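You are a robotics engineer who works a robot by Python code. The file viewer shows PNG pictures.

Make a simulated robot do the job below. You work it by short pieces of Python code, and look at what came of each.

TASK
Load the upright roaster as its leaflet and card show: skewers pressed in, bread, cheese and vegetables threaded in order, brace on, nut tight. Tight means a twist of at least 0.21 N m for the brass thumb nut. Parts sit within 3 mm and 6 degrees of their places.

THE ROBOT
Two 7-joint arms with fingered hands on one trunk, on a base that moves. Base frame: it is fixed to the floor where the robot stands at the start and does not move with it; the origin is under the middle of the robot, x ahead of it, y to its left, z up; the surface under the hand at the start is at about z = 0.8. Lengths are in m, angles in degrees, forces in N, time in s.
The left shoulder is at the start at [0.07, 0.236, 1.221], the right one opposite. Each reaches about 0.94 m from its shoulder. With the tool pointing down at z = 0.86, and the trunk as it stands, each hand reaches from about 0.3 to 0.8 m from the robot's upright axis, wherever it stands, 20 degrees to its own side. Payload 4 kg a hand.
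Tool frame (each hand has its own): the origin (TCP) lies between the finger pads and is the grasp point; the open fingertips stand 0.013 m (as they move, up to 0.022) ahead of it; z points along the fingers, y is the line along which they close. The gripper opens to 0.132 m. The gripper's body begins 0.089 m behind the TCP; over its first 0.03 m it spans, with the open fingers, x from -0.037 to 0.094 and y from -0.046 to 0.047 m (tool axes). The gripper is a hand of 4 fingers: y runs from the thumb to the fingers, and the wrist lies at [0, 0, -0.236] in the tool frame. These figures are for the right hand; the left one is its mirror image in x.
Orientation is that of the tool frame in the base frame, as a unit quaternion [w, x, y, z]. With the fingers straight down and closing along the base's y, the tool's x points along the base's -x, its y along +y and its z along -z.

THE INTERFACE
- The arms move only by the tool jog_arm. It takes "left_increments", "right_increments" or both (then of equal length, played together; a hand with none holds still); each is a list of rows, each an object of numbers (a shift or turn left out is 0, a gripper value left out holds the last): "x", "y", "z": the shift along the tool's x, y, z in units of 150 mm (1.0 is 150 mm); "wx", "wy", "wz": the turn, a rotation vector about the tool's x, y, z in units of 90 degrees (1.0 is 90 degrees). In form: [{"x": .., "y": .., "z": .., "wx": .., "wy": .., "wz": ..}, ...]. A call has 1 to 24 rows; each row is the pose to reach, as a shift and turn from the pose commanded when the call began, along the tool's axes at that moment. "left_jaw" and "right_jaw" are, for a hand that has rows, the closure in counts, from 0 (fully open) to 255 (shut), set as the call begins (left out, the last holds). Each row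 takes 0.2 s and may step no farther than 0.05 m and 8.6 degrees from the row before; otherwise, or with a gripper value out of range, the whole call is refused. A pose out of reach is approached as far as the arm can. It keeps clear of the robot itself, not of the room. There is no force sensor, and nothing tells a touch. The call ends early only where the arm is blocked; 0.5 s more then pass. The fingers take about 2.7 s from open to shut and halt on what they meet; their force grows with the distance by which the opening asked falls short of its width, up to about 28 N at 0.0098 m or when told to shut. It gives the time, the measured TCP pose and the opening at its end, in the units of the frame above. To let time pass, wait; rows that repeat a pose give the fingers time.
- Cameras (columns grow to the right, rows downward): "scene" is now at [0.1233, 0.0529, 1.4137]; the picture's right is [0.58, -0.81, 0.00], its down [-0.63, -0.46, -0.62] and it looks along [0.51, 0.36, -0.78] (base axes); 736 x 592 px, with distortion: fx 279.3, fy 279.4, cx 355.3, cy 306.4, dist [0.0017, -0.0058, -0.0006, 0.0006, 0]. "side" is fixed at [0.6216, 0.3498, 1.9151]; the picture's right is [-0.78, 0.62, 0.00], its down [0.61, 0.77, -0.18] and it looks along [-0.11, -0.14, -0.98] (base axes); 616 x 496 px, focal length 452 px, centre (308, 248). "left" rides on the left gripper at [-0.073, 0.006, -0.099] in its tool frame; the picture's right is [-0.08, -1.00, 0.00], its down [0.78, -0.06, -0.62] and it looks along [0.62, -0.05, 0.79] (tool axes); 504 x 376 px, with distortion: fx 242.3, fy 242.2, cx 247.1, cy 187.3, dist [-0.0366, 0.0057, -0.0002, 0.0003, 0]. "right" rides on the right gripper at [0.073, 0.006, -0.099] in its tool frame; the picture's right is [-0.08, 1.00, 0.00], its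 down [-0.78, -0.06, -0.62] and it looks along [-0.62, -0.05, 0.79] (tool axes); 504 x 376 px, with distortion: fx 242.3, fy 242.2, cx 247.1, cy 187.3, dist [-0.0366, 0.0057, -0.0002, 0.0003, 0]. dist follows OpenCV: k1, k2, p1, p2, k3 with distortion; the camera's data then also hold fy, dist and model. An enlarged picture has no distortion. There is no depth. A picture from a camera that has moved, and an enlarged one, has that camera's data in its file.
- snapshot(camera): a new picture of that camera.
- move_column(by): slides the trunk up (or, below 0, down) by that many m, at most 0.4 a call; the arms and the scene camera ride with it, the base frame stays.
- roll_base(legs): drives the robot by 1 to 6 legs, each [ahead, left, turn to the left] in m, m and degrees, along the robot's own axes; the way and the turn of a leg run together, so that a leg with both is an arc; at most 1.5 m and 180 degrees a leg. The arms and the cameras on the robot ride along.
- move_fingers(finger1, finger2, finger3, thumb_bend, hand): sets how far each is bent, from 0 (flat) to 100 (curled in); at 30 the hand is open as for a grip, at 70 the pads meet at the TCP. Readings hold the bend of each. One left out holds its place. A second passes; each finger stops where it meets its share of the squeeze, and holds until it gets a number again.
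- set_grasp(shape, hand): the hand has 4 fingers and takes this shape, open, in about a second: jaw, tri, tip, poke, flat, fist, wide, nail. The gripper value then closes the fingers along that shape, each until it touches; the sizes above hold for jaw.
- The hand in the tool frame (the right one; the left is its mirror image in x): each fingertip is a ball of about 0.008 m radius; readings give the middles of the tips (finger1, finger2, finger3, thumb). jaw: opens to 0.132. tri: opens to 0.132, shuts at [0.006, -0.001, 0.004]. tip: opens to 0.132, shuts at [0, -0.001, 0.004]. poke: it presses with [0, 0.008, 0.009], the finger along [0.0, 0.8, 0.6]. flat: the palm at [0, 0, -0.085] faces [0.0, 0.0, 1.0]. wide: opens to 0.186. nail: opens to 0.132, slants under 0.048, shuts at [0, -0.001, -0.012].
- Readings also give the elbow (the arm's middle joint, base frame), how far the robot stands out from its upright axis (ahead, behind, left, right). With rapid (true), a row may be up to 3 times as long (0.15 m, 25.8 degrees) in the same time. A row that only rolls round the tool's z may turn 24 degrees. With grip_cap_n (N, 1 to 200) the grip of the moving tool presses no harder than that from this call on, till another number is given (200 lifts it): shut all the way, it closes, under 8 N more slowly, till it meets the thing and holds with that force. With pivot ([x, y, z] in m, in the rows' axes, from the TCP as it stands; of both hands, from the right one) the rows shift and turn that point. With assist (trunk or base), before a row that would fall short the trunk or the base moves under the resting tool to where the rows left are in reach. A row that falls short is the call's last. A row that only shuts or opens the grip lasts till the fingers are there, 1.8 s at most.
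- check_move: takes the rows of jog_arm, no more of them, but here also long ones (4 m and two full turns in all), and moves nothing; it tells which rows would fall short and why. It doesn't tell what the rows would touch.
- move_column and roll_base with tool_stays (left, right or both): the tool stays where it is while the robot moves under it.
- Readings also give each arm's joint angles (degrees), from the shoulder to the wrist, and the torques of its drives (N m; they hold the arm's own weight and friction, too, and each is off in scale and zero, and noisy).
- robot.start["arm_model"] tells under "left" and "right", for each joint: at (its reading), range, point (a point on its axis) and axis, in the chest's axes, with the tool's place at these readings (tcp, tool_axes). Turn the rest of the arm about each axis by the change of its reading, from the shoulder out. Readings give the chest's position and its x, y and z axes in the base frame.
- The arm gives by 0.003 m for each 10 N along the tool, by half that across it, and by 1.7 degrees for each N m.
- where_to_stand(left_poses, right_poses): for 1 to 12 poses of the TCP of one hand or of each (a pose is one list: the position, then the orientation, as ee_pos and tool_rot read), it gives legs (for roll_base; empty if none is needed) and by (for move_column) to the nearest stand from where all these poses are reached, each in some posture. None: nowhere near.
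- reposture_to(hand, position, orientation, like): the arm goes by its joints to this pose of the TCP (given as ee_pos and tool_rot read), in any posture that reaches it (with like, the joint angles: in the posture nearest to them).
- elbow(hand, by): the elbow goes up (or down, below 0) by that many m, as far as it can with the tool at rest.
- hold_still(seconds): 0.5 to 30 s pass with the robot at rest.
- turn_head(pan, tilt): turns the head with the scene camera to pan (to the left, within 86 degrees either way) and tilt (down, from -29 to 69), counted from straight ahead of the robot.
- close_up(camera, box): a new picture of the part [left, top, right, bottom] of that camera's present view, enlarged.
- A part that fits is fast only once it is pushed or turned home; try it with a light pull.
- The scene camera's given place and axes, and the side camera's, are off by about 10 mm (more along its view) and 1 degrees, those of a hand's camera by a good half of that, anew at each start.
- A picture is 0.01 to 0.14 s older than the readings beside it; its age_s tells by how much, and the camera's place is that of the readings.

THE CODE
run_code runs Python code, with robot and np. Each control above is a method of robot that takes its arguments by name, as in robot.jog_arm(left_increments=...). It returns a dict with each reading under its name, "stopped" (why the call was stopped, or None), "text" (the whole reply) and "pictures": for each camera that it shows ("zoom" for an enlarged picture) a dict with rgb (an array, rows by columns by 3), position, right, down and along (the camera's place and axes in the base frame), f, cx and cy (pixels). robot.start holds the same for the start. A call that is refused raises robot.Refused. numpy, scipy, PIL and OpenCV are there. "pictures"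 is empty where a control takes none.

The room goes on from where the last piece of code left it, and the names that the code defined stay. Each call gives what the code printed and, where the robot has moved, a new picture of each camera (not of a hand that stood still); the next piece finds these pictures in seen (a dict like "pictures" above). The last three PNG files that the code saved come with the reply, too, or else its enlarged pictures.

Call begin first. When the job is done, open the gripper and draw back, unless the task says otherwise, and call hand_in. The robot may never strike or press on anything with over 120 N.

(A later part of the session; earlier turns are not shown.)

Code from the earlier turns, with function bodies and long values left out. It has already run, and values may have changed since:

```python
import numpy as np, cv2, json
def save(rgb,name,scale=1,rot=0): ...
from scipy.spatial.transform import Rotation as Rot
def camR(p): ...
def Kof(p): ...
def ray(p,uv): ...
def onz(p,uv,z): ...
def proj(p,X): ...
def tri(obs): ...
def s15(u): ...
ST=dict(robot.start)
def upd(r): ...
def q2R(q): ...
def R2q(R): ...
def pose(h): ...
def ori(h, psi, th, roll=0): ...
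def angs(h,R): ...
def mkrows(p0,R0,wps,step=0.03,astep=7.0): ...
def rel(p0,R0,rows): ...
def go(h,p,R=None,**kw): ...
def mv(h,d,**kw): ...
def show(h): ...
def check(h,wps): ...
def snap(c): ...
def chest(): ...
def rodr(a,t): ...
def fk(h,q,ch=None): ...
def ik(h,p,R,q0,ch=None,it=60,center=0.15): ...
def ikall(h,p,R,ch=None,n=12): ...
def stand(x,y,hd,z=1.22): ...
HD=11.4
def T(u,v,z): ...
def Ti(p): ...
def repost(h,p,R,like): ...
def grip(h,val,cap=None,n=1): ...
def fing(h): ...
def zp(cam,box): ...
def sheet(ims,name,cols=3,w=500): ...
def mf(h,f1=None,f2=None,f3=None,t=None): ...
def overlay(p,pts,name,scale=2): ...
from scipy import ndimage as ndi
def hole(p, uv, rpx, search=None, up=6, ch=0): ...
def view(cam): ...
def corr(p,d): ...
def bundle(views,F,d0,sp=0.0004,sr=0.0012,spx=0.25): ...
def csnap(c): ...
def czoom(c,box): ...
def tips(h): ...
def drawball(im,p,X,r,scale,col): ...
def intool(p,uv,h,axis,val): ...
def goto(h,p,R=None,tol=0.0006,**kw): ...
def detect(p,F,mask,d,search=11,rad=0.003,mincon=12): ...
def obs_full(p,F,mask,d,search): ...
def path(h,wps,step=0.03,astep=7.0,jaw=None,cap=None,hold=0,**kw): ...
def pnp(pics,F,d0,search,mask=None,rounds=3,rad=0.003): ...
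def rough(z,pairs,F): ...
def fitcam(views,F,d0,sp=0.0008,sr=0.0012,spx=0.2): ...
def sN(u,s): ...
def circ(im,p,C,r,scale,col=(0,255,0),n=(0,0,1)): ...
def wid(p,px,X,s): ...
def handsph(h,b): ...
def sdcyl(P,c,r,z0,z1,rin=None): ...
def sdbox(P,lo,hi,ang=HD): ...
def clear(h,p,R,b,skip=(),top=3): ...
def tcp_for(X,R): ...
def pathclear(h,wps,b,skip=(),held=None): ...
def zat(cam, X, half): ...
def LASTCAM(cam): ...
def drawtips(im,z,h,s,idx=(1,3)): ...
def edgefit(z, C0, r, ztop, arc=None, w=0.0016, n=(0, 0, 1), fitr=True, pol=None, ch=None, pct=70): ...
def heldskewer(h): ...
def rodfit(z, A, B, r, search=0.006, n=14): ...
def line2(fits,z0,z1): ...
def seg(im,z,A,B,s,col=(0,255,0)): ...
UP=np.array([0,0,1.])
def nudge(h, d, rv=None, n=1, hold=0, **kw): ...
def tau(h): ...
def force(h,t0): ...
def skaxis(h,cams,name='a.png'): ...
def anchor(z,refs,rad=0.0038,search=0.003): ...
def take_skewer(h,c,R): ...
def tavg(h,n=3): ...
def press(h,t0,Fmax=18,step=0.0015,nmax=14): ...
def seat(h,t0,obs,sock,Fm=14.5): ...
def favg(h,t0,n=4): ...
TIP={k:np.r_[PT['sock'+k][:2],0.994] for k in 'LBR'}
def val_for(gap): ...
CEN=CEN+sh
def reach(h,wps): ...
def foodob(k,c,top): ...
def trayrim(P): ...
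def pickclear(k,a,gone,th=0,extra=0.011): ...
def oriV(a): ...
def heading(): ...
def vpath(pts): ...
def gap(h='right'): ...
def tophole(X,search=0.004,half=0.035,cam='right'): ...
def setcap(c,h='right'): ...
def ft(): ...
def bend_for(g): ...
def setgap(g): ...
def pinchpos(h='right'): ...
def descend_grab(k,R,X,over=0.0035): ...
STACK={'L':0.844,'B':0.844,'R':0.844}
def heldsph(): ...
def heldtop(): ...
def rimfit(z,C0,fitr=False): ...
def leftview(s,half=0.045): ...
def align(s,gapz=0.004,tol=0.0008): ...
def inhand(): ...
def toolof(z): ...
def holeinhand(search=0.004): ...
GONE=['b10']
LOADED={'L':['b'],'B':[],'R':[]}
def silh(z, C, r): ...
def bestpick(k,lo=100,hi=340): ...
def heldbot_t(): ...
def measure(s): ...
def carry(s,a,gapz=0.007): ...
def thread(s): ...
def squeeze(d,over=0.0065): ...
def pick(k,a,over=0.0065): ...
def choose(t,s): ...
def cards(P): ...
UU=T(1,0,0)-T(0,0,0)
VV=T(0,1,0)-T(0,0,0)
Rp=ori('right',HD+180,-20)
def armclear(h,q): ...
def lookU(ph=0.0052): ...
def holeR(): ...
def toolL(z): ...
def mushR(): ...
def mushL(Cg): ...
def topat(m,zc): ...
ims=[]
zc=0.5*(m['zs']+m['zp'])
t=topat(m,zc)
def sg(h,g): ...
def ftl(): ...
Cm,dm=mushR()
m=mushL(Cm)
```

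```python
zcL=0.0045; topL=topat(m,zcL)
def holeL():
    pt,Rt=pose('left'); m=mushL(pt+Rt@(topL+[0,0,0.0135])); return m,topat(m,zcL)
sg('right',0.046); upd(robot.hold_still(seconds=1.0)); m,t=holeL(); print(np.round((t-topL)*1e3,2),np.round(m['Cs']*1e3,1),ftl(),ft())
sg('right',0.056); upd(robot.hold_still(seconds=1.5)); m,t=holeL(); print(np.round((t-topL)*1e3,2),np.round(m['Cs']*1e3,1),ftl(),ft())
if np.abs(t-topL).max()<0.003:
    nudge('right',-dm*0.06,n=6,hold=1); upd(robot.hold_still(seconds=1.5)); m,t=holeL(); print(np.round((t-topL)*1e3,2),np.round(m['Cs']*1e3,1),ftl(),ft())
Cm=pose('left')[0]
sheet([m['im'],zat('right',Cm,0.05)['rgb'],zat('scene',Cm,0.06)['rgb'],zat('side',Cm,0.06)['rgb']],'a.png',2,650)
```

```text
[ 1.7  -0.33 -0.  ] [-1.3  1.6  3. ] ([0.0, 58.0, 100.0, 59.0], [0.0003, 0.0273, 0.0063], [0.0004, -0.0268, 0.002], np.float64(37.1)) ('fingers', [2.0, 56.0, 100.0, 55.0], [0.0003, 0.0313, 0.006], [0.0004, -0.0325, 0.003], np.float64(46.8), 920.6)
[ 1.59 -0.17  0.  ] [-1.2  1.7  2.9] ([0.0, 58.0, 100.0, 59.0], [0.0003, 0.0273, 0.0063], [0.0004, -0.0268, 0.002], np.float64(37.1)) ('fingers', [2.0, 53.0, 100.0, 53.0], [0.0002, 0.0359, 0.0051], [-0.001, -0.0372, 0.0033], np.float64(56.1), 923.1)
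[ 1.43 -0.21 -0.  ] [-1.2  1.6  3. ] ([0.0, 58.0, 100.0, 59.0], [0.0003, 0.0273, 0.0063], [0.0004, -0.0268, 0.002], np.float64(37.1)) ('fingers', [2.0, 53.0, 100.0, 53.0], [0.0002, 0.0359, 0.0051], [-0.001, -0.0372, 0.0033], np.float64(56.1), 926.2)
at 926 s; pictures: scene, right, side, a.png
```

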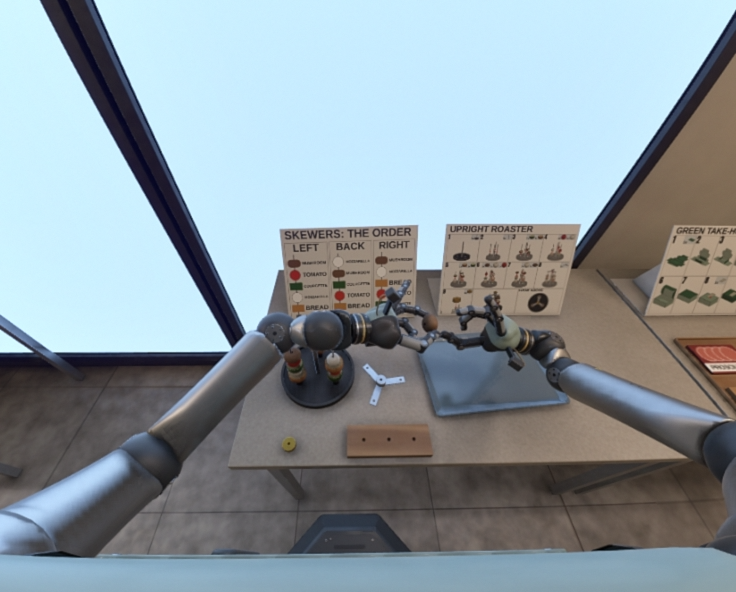

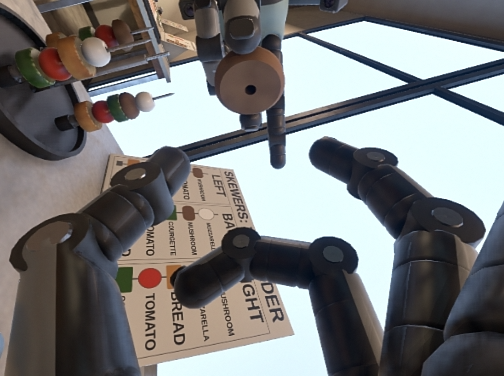

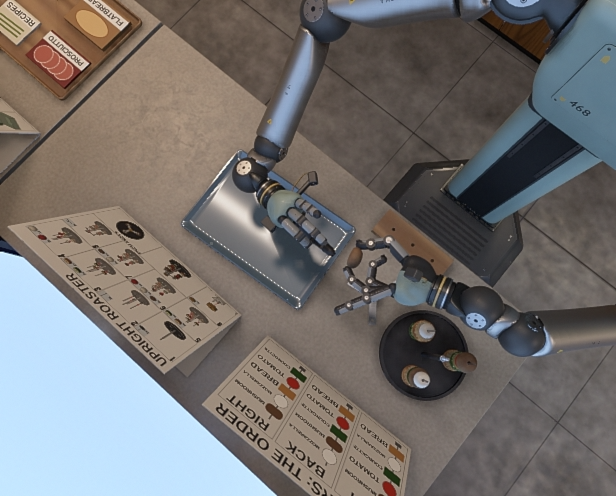

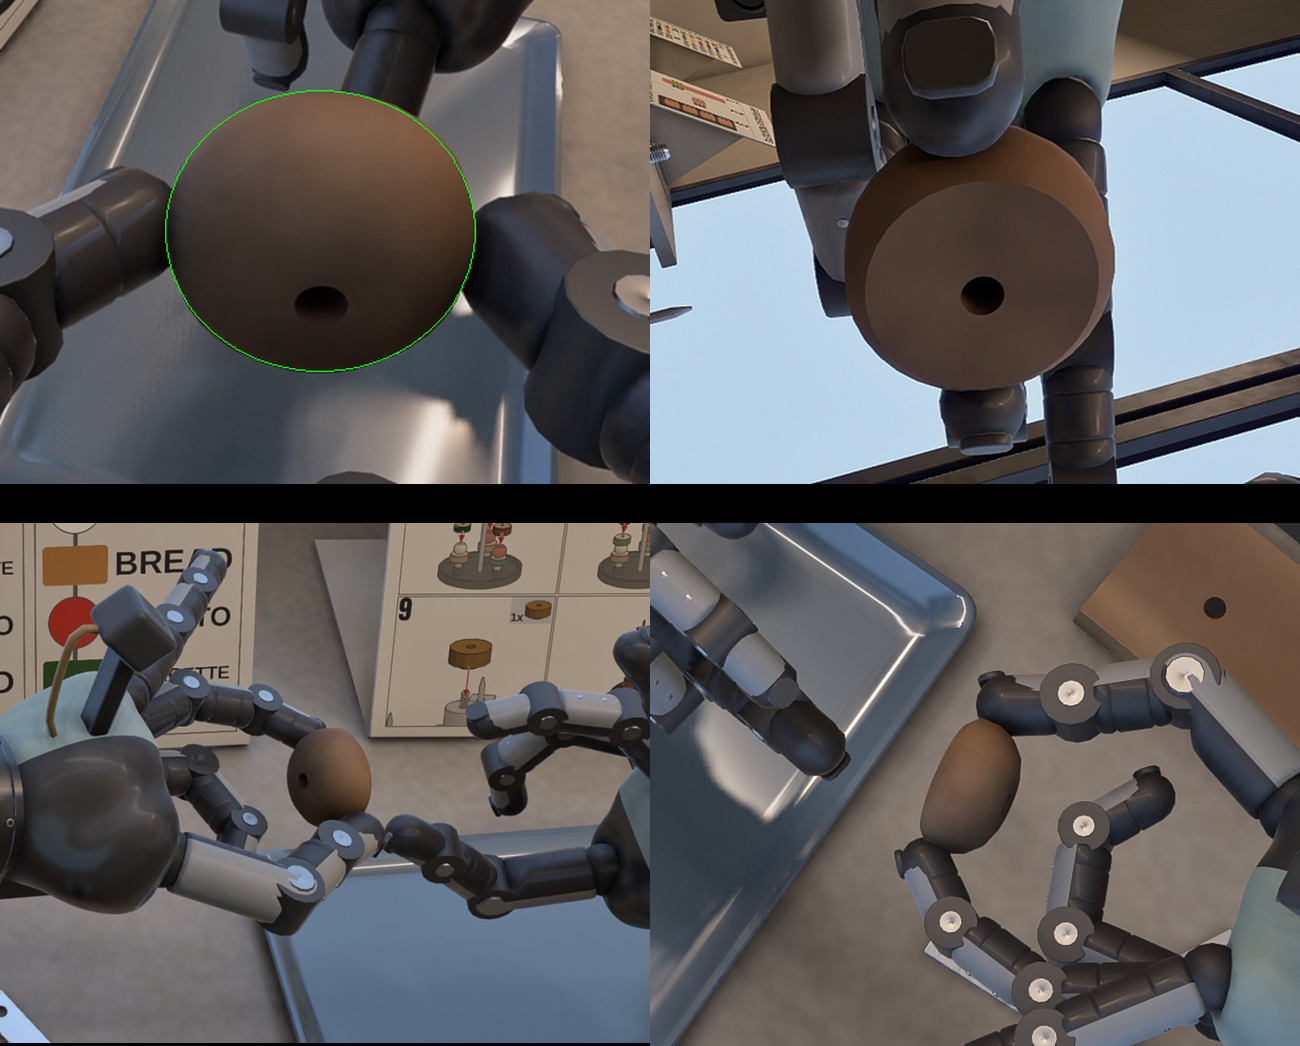

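```python
topL=t.copy(); pl,Rl=pose('left'); Bg=pl+Rl@(topL+[-0.0025,0,0.02])
z=zat('right',Bg,0.04); dep=(Bg-z['position'])@z['along']; hh=hole(z,proj(z,Bg),0.003*z['f']/dep,0.007*z['f']/dep); print(hh)
o,v=ray(z,hh['uv']); img=np.log(np.asarray(z['rgb']).astype(np.float32)+10); img=np.stack([ndi.gaussian_filter(img[...,c],1.2) for c in range(3)],-1)
def ring(x,r,ang):
    n=Rl@np.array([x[0],x[1],1]); n/=np.linalg.norm(n); e1=np.cross(Rl[:,1],n); e1/=np.linalg.norm(e1); e2=np.cross(n,e1)
    return o+v*dep/(v@z['along'])+np.outer(r*np.cos(ang),e1)+np.outer(r*np.sin(ang),e2),n,e1,e2
ang=np.linspace(0,2*np.pi,90,endpoint=False)
def score(x):
    a=proj(z,ring(x,x[2]-0.0003,ang)[0]); b=proj(z,ring(x,x[2]+0.0003,ang)[0])
    f=lambda uv:np.stack([ndi.map_coordinates(img[...,c],[uv[:,1],uv[:,0]],order=1) for c in range(3)],1)
    return np.minimum(np.linalg.norm(f(a)-f(b),axis=1),0.15).mean()
best=max(((score([a,b,r]),a,b,r) for a in np.arange(-0.3,0.3,0.02) for b in np.arange(-0.2,0.2,0.02) for r in np.arange(0.0168,0.0195,0.0003)))
from scipy.optimize import minimize
x=minimize(lambda x:-score([x[0],x[1],x[2]*0.02]),[best[1],best[2],best[3]/0.02],method='Nelder-Mead').x; x[2]*=0.02; print(best,x,np.degrees(x[:2]))
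im=np.array(z['rgb'])
for u in proj(z,ring(x,x[2],ang)[0])[::2]: cv2.circle(im,(int(round(u[0])),int(round(u[1]))),1,(0,255,0),-1)
save(im,'a.png',2); print('bottom in left tool',Rl.T@(o+v*dep/(v@z['along'])-pl),topL)
```

```text
{'uv': array([251.3137, 185.538 ]), 'a': 20.675567626953125, 'b': 18.113245010375977, 'con': 73.43377685546875, 'err': 0.005022734454779965}
(np.float32(0.14790937), np.float64(-0.0799999999999998), np.float64(-0.04000000000000009), np.float64(0.017700000000000004)) [-0.0812 -0.0414  0.0177] [-4.652  -2.3717]
bottom in left tool [-0.0006  0.0013  0.0102] [ 0.0017  0.0018 -0.009 ]
at 926 s; pictures: a.png
```

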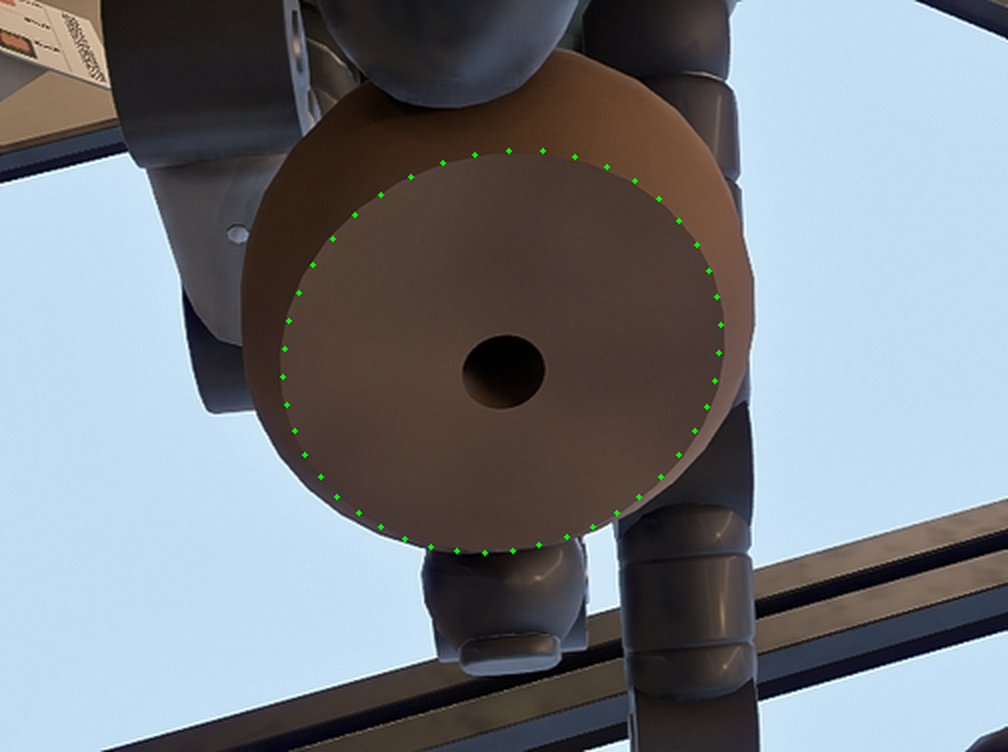

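```python
axL=np.array([x[0],x[1],1.]); axL/=np.linalg.norm(axL); botL=lambda: topL+axL*0.02
R0=ori('left',HD+228,0); a_=R0@axL; RfL=Rot.from_rotvec(np.cross(a_,-UP)).as_matrix()@R0
p1=TIP['R']+UP*0.012-RfL@botL()
held=np.array([list(topL+axL*0.01+0.011*np.array([np.cos(t_),np.sin(t_),0]))+[0.01] for t_ in np.arange(0,6.28,0.785)])
wps=[(T(0.51,0.27,1.07),ori('left',HD-85,50)),(T(0.51,0.34,1.06),ori('left',HD-110,20)),(np.r_[p1[:2],1.05],RfL),(p1,RfL)]
c,e=pathclear('left',wps,ST['left_bend'],held=held); ok=c>8 and reach('left',wps) and path('left',wps[:3],step=0.015,astep=4) and go('left',p1,RfL,step=0.008,hold=1); print(ok); show('left')
m,t=holeL(); print(np.round((t-topL)*1e3,2),np.round(m['Cs']*1e3,1),ftl())
Ro=Rot.from_rotvec(UP*np.radians(22)).as_matrix()@Rot.from_rotvec(UU*np.radians(90)).as_matrix()@Rp
wps=[(T(0.50,0.22,1.0),Ro)]; c,e=pathclear('right',wps,ST['right_bend']); ok=c>20 and reach('right',wps) and path('right',wps,hold=1); print(ok)
def viewsL():
    pl,Rl=pose('left'); pts={'t':TIP['R'],'b':pl+Rl@botL()}
    return [overlay(zat(c_,TIP['R']+UP*0.01,0.04),pts,None,1) for c_ in ('right','scene')]
sheet([m['im']]+viewsL(),'a.png',3,500)
```

```text
clear [(12.3, 'skR', 'held', 36), (32.4, 'post', 'held', 36), (66.7, 'stackR', 'held', 36), (77.9, 'stackL', 'held', 36)] ikerr 0.0 margin 8 elbow z 1.048
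True
left [0.4236 0.4993 1.0168] (np.float64(-120.55), np.float64(-4.81), np.float64(-2.22)) gap 0.1214 q [108.0, 13.4, -112.0, 102.5, -70.9, 8.2, 136.5] t 933.3
[-0.28  0.12  0.  ] [-1.7  1.8  2.7] ([0.0, 58.0, 100.0, 59.0], [0.0003, 0.0273, 0.0063], [0.0004, -0.0268, 0.002], np.float64(37.1))
clear [(114.3, 'trayrim', 'th_0', 10), (123.8, 'tray', 'wrist', 0)] ikerr 0.0 margin 37 elbow z 1.165
True
at 935 s; pictures: scene, right, left, side, a.png
```

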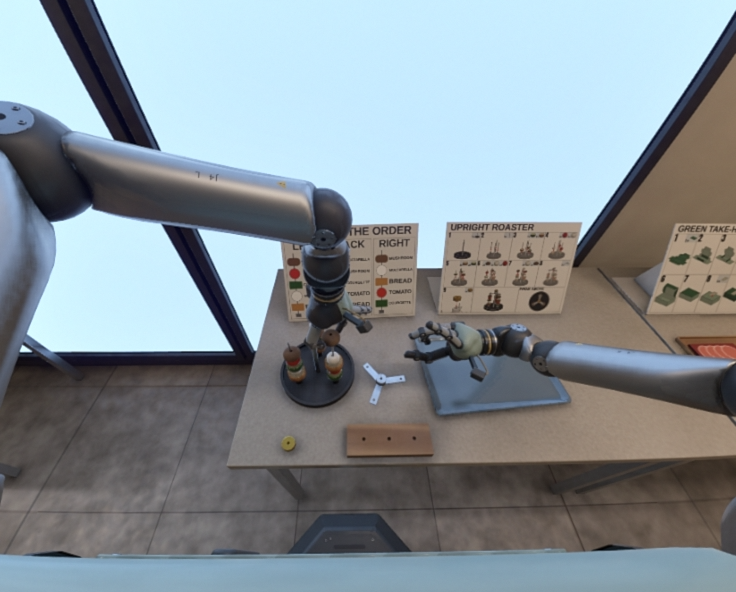

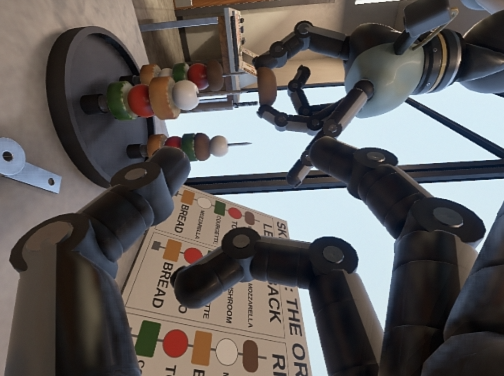

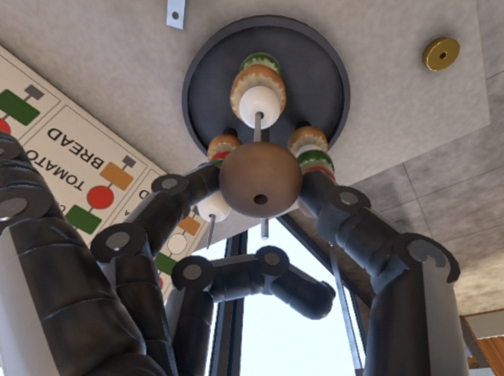

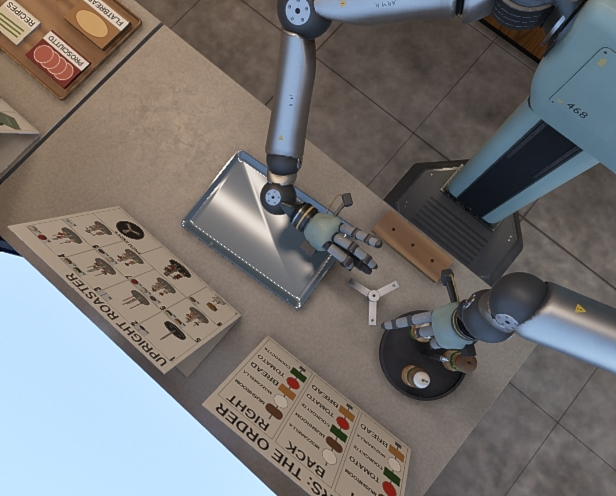

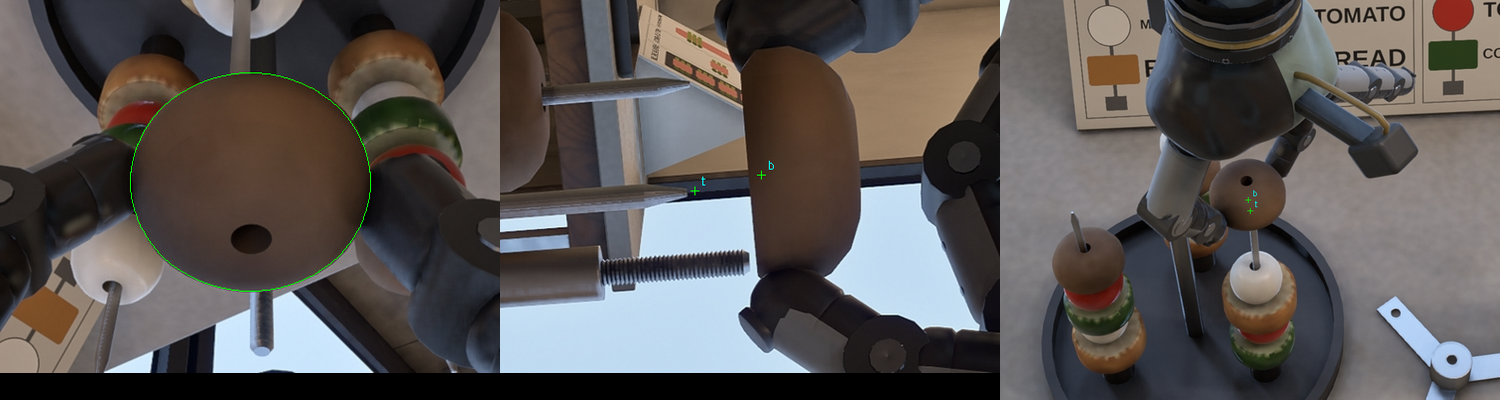

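```python
def measureL(s='R'):
    global topL
    m,t=holeL(); topL=t; B=m['pt']+m['Rt']@botL()
    z2=zat('left',np.r_[CEN[:2],0.82],0.15); C_,rr,e=rimfit(z2,CEN); sh=toolL(z2)[0]-m['pt']
    an=np.zeros(2) if C_ is None or np.linalg.norm(C_-CEN[:2])>0.005 else C_-CEN[:2]-sh[:2]
    off=B[:2]-TIP[s][:2]-an; pl,Rl=pose('left'); gz=0.5*(B[2]+(pl+Rl@botL())[2]-0.001)-TIP[s][2]
    print('  offset',np.round(off*1e3,1),'anchor',np.round(an*1e3,1),e,'gap',round(gz*1e3,1)); return off,gz,m
for it in range(5):
    off,gz,m=measureL()
    if np.linalg.norm(off)<0.0007 and abs(gz-0.005)<0.0015: break
    if it<4: nudge('left',np.r_[-off*(0.75 if np.linalg.norm(off)<0.002 else 1),0.005-gz],n=2,hold=1)
sheet([m['im']]+viewsL(),'a.png',3,500)
```

```text
offset [-1.8 -0.5] anchor [0.6 0.5] (70, 0.323) gap 12.6
  offset [-1.2 -0.2] anchor [-0.3  0.3] (70, 0.312) gap 5.1
  offset [-1.6 -0.1] anchor [ 2.3 -0.3] (73, 0.607) gap 5.5
  offset [0.6 2.5] anchor [ 0.  -1.1] (79, 0.418) gap 4.3
  offset [ 1.2 -3. ] anchor [0.6 1.4] (45, 0.106) gap 5.6
at 938 s; pictures: scene, left, side, a.png
```

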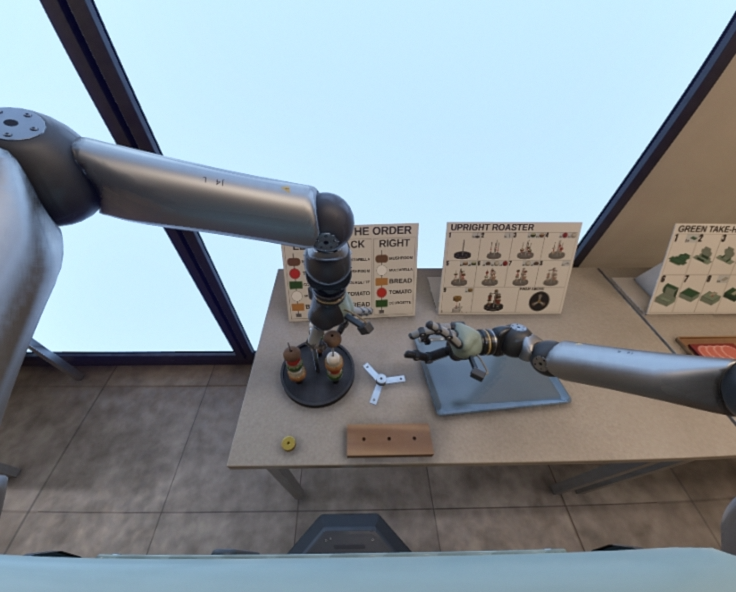

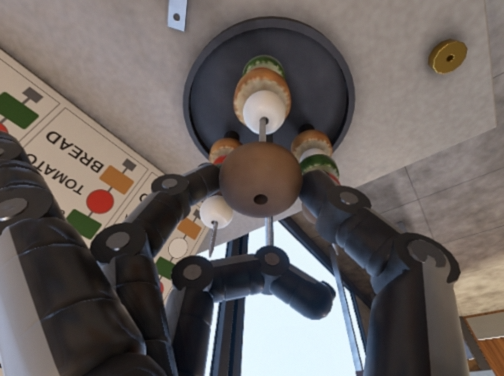

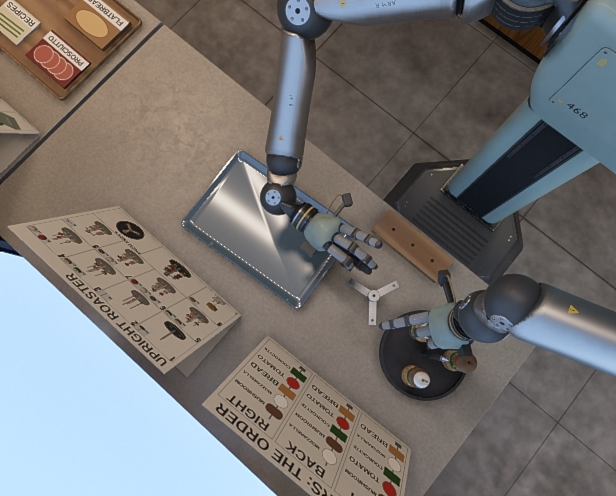

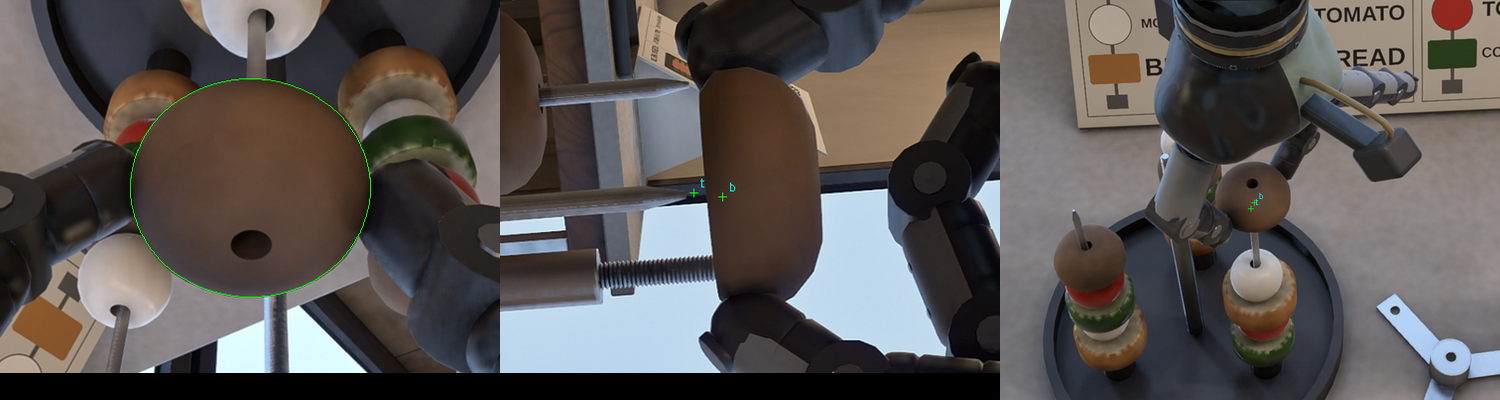

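```python
pl,Rl=pose('left'); Xt_=pl+Rl@topL
z=zat('scene',TIP['R'],0.04); dep=(Xt_-z['position'])@z['along']; hh=hole(z,proj(z,Xt_),0.003*z['f']/dep,0.006*z['f']/dep); print(hh, 'px/mm',z['f']/dep/1000)
img=np.asarray(z['rgb']); u=hh['uv']; a_=proj(z,TIP['R']-UP*0.05); b_2=proj(z,Xt_*[0,0,1]+TIP['R']*[1,1,0]); print(u,a_,b_2)
x0,y0=int(u[0])-110,int(u[1])-60; cr=cv2.resize(img[y0:y0+240,x0:x0+220],None,fx=4,fy=4,interpolation=cv2.INTER_CUBIC)
f=lambda p_:(int((p_[0]-x0+.5)*4),int((p_[1]-y0+.5)*4))
cv2.line(cr,f(u),f(u+(a_-b_2)),(0,255,0),1); save(cr,'a.png',1)
for i in range(3): measureL()
```

```text
{'uv': array([370.7175, 258.1824]), 'a': 8.769800186157227, 'b': 7.2571306228637695, 'con': 69.94627380371094, 'err': 0.007533712681175531} px/mm 2.6786107816905886
[370.7175 258.1824] [375.3519 366.6202] [365.2205 256.4609]
  offset [ 1.2 -3. ] anchor [0.6 1.4] (50, 0.142) gap 5.6
  offset [ 1.1 -2.9] anchor [0.6 1.4] (45, 0.148) gap 5.6
  offset [ 1.2 -2.9] anchor [0.6 1.4] (46, 0.107) gap 5.6
at 938 s; pictures: a.png
```

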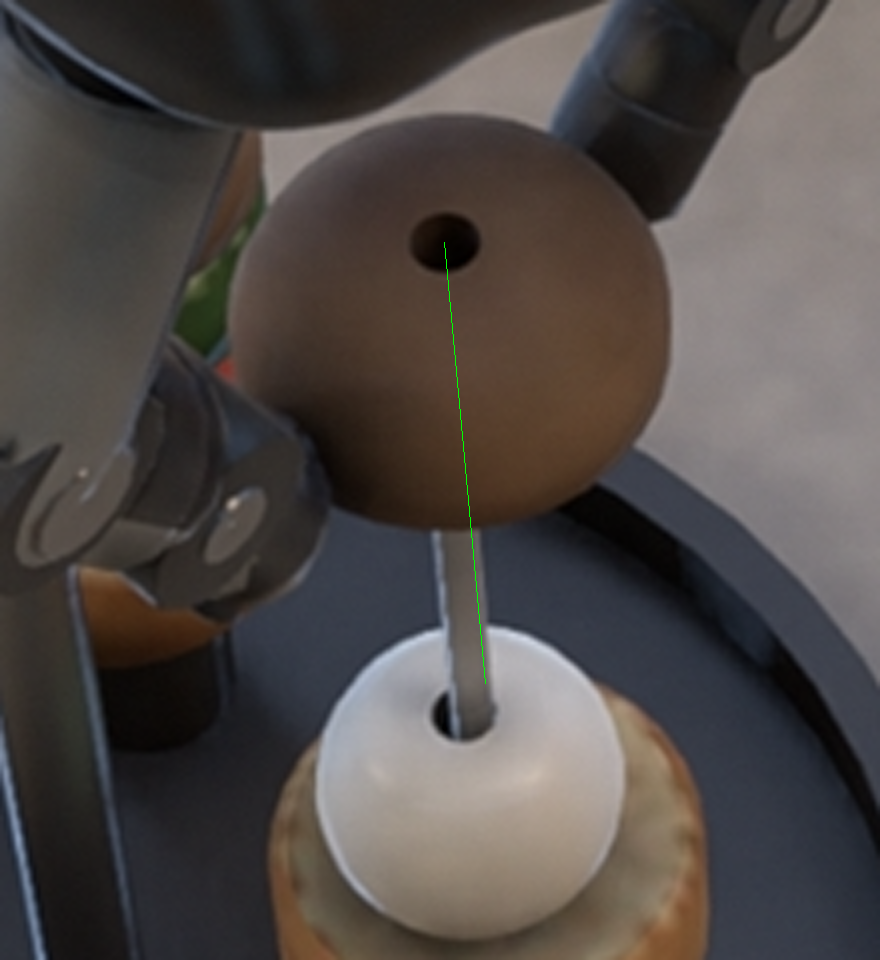

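```python
nudge('left',VV*0.0018-UU*0.0002,hold=1); off,gz,m=measureL(); ref=topL.copy(); t0=tau('left'); ims=viewsL(); ok=np.linalg.norm(off)<0.0022
if ok:
  for dz in (0.007,0.005,0.0095):
    nudge('left',[0,0,-dz],n=3,hold=1); m,t=holeL(); d=(t-ref)*1e3; F=force('left',t0); print('  in',np.round(d[:2],1),np.round(F,1))
    if np.abs(d).max()>1.3 or F[2]>6: ok=False; break
print(ok); sheet(ims+[m['im']]+viewsL(),'a.png',3,500)
```

```text
offset [ 0.7 -1. ] anchor [0.2 0.4] (71, 0.405) gap 5.3
  in [0. 0.] [-0.4  0.1  0.1]
  in [0. 0.] [-0.3 -0.1  0. ]
  in [0. 0.] [-0.4 -0.2  1. ]
True
at 941 s; pictures: scene, left, side, a.png
```

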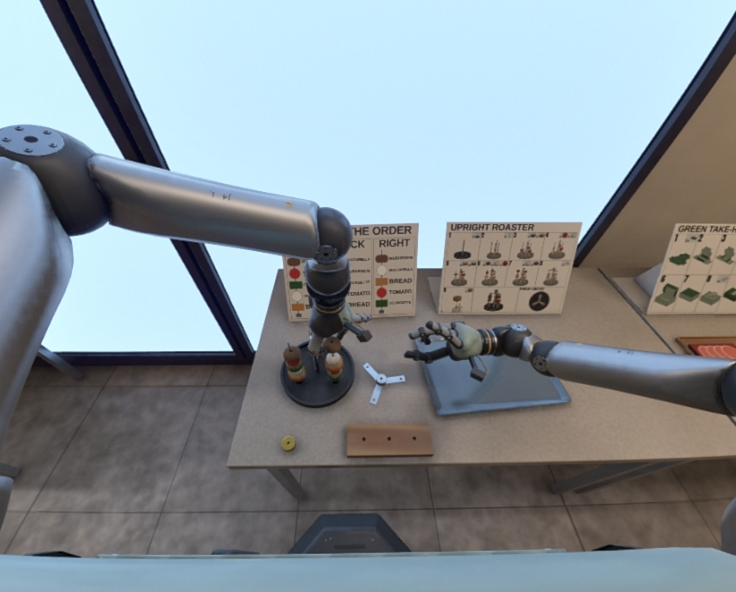

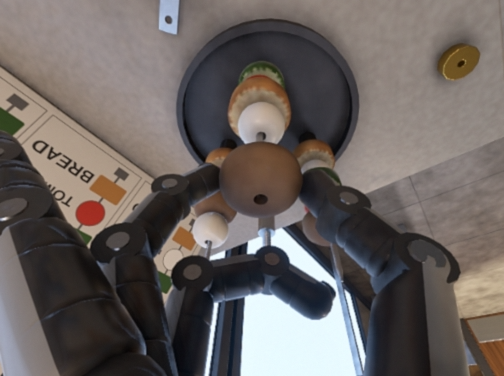

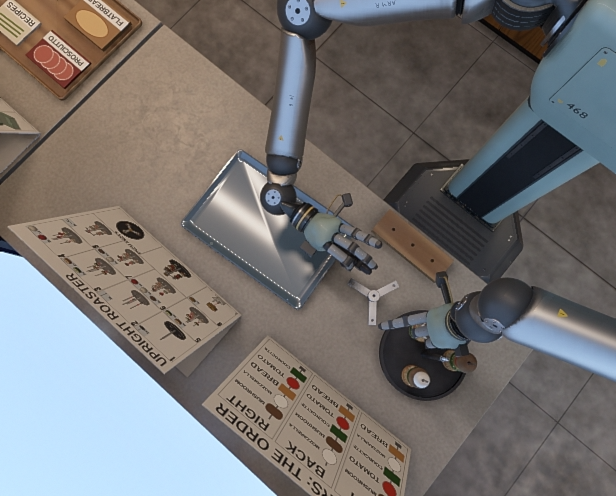

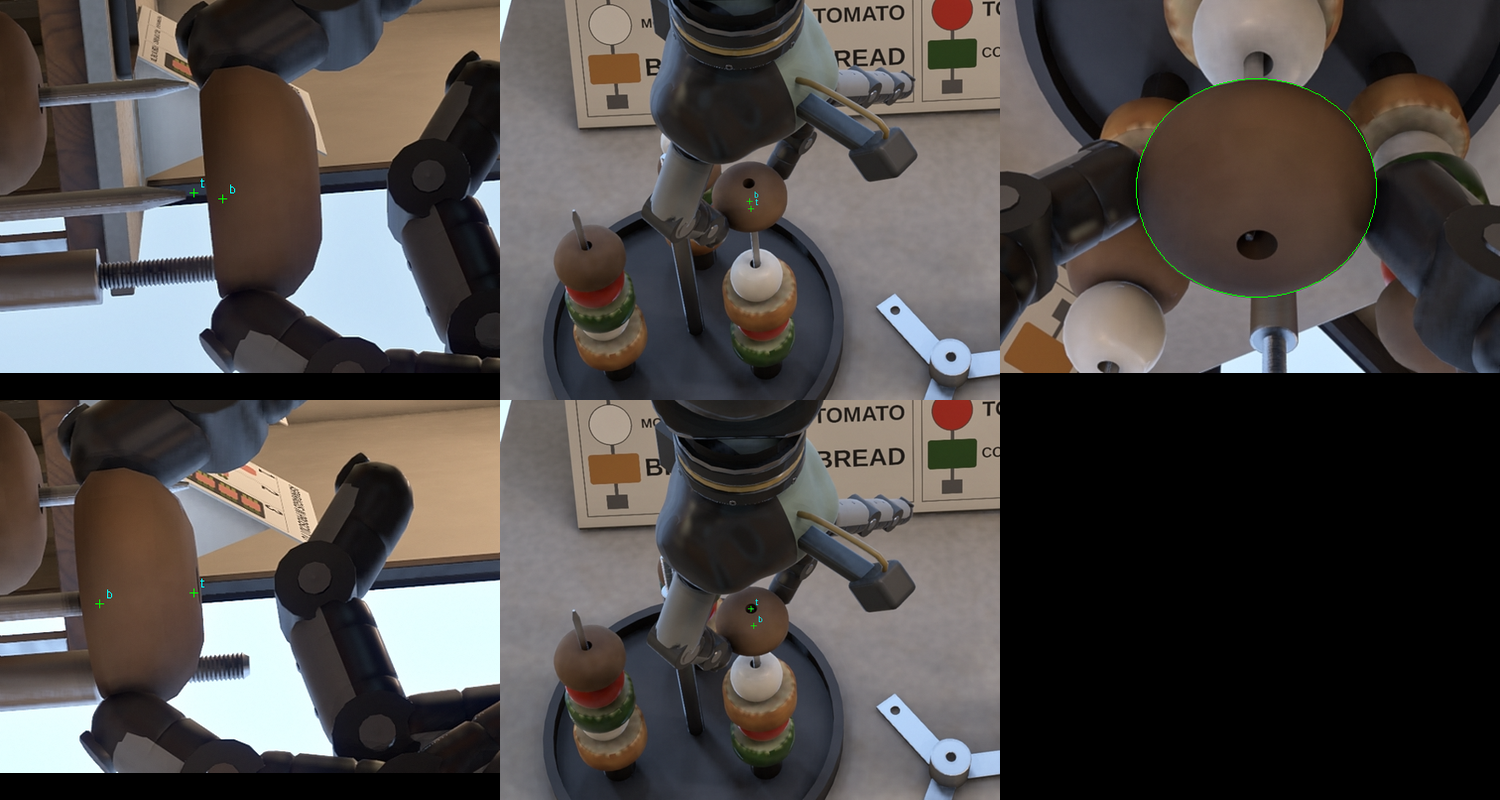

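```python
pl,Rl=pose('left'); drop=0.0355; b_=bend_for(0.052)
print(clear('left',pl-UP*drop,Rl,(0,b_,100,b_),['stackR'],4))
c,e=pathclear('left',[(pl-UP*drop,Rl)],(0,b_,100,b_),skip=['stackR'])
if c>3:
    nudge('left',[0,0,-drop],n=8,hold=1); print(np.round(force('left',t0),1)); ims=[zat('right',np.r_[TIP['R'][:2],0.95],0.06)['rgb']]
    sg('left',0.052); upd(robot.hold_still(seconds=0.8)); print(ftl())
    nudge('left',[0,0,1.05-pose('left')[0][2]],n=10); STACK['R']+=0.02; LOADED['R'].append('u'); GONE.append('u03')
    ims+=[zat('right',np.r_[TIP['R'][:2],0.92],0.1)['rgb'],zat('scene',np.r_[CEN[:2],0.9],0.1)['rgb']]; sheet(ims,'a.png',3,520)
```

```text
[(6.9, 'skR', 'f3_1'), (21.1, 'post', 'f3_1'), (45.0, 'stackL', 'th_1'), (52.3, 'stackB', 'f3_1')]
clear [(6.9, 'skR', 'f3_1', 3)] ikerr 0.0 margin 15 elbow z 1.37
[-0.5 -0.2  0.6]
([0.0, 54.0, 100.0, 54.0], [-0.0001, 0.0358, 0.0055], [-0.0006, -0.0357, 0.0042], np.float64(54.5))
at 947 s; pictures: scene, left, side, a.png
```

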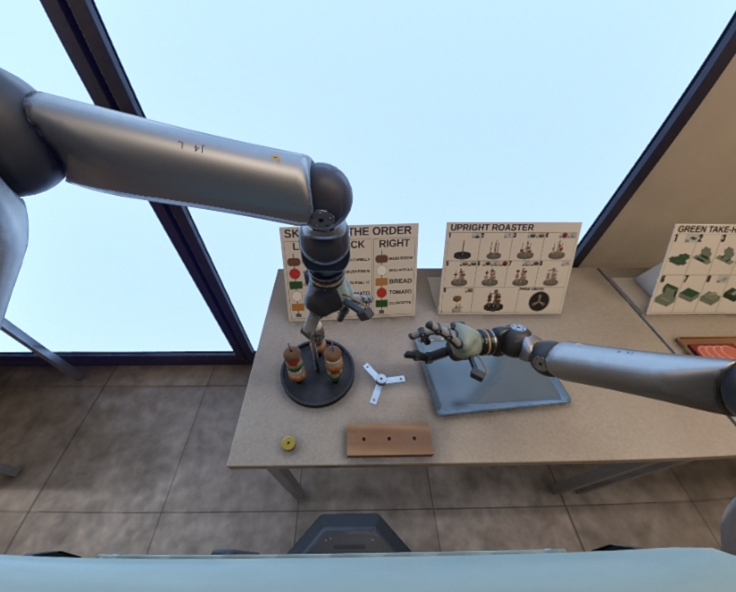

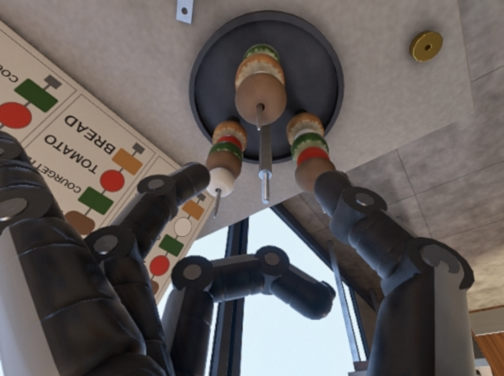

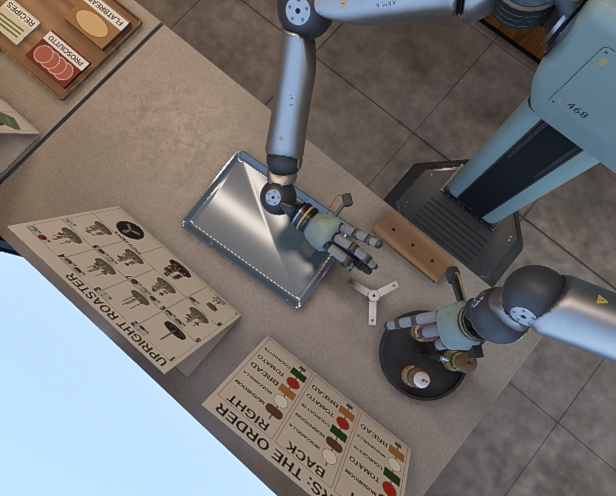

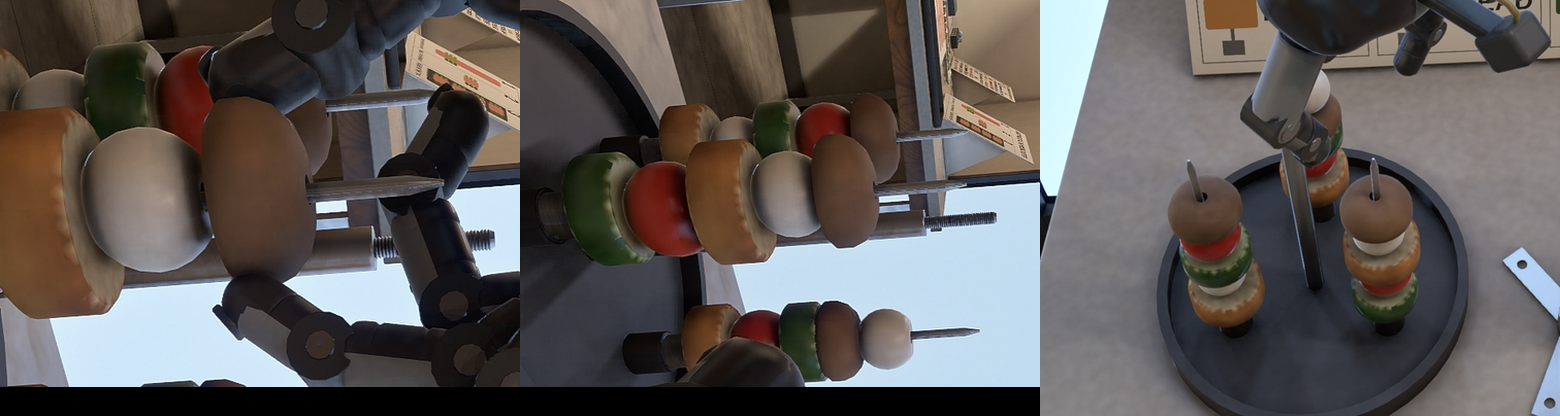

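```python
Robs=ori('left',HD-92,98)
wps=[(T(0.52,0.44,1.09),ori('left',HD-120,15)),(T(0.53,0.60,1.09),ori('left',HD-100,60)),(T(0.53,0.66,1.02),ori('left',HD-94,88)),(T(0.53,0.66,0.98),Robs)]
c,e=pathclear('left',wps,ST['left_bend']); ok=c>20 and reach('left',wps) and path('left',wps,hold=1); print(ok); show('left')
save(czoom('scene',[275,222,425,330])['rgb'],'a.png',1.5)
save(czoom('scene',[440,262,563,322])['rgb'],'b.png',1.8)
save(zat('scene',T(0.54,0.37,0.85),0.2)['rgb'],'c.png',1.5)
```

```text
clear [(56.8, 'skR', 'f2_2', 0), (68.1, 'post', 'f2_2', 3), (93.1, 'skL', 'th_2', 17), (124.4, 'stackL', 'th_2', 38)] ikerr 0.0 margin 14 elbow z 1.212
True
left [0.3902 0.7536 0.9803] (np.float64(-80.57), np.float64(98.06), np.float64(-0.03)) gap 0.1307 q [52.3, 52.1, -86.6, 51.2, -28.1, 97.8, 116.8] t 952.3
at 952 s; pictures: scene, left, side, a.png, b.png, c.png
```

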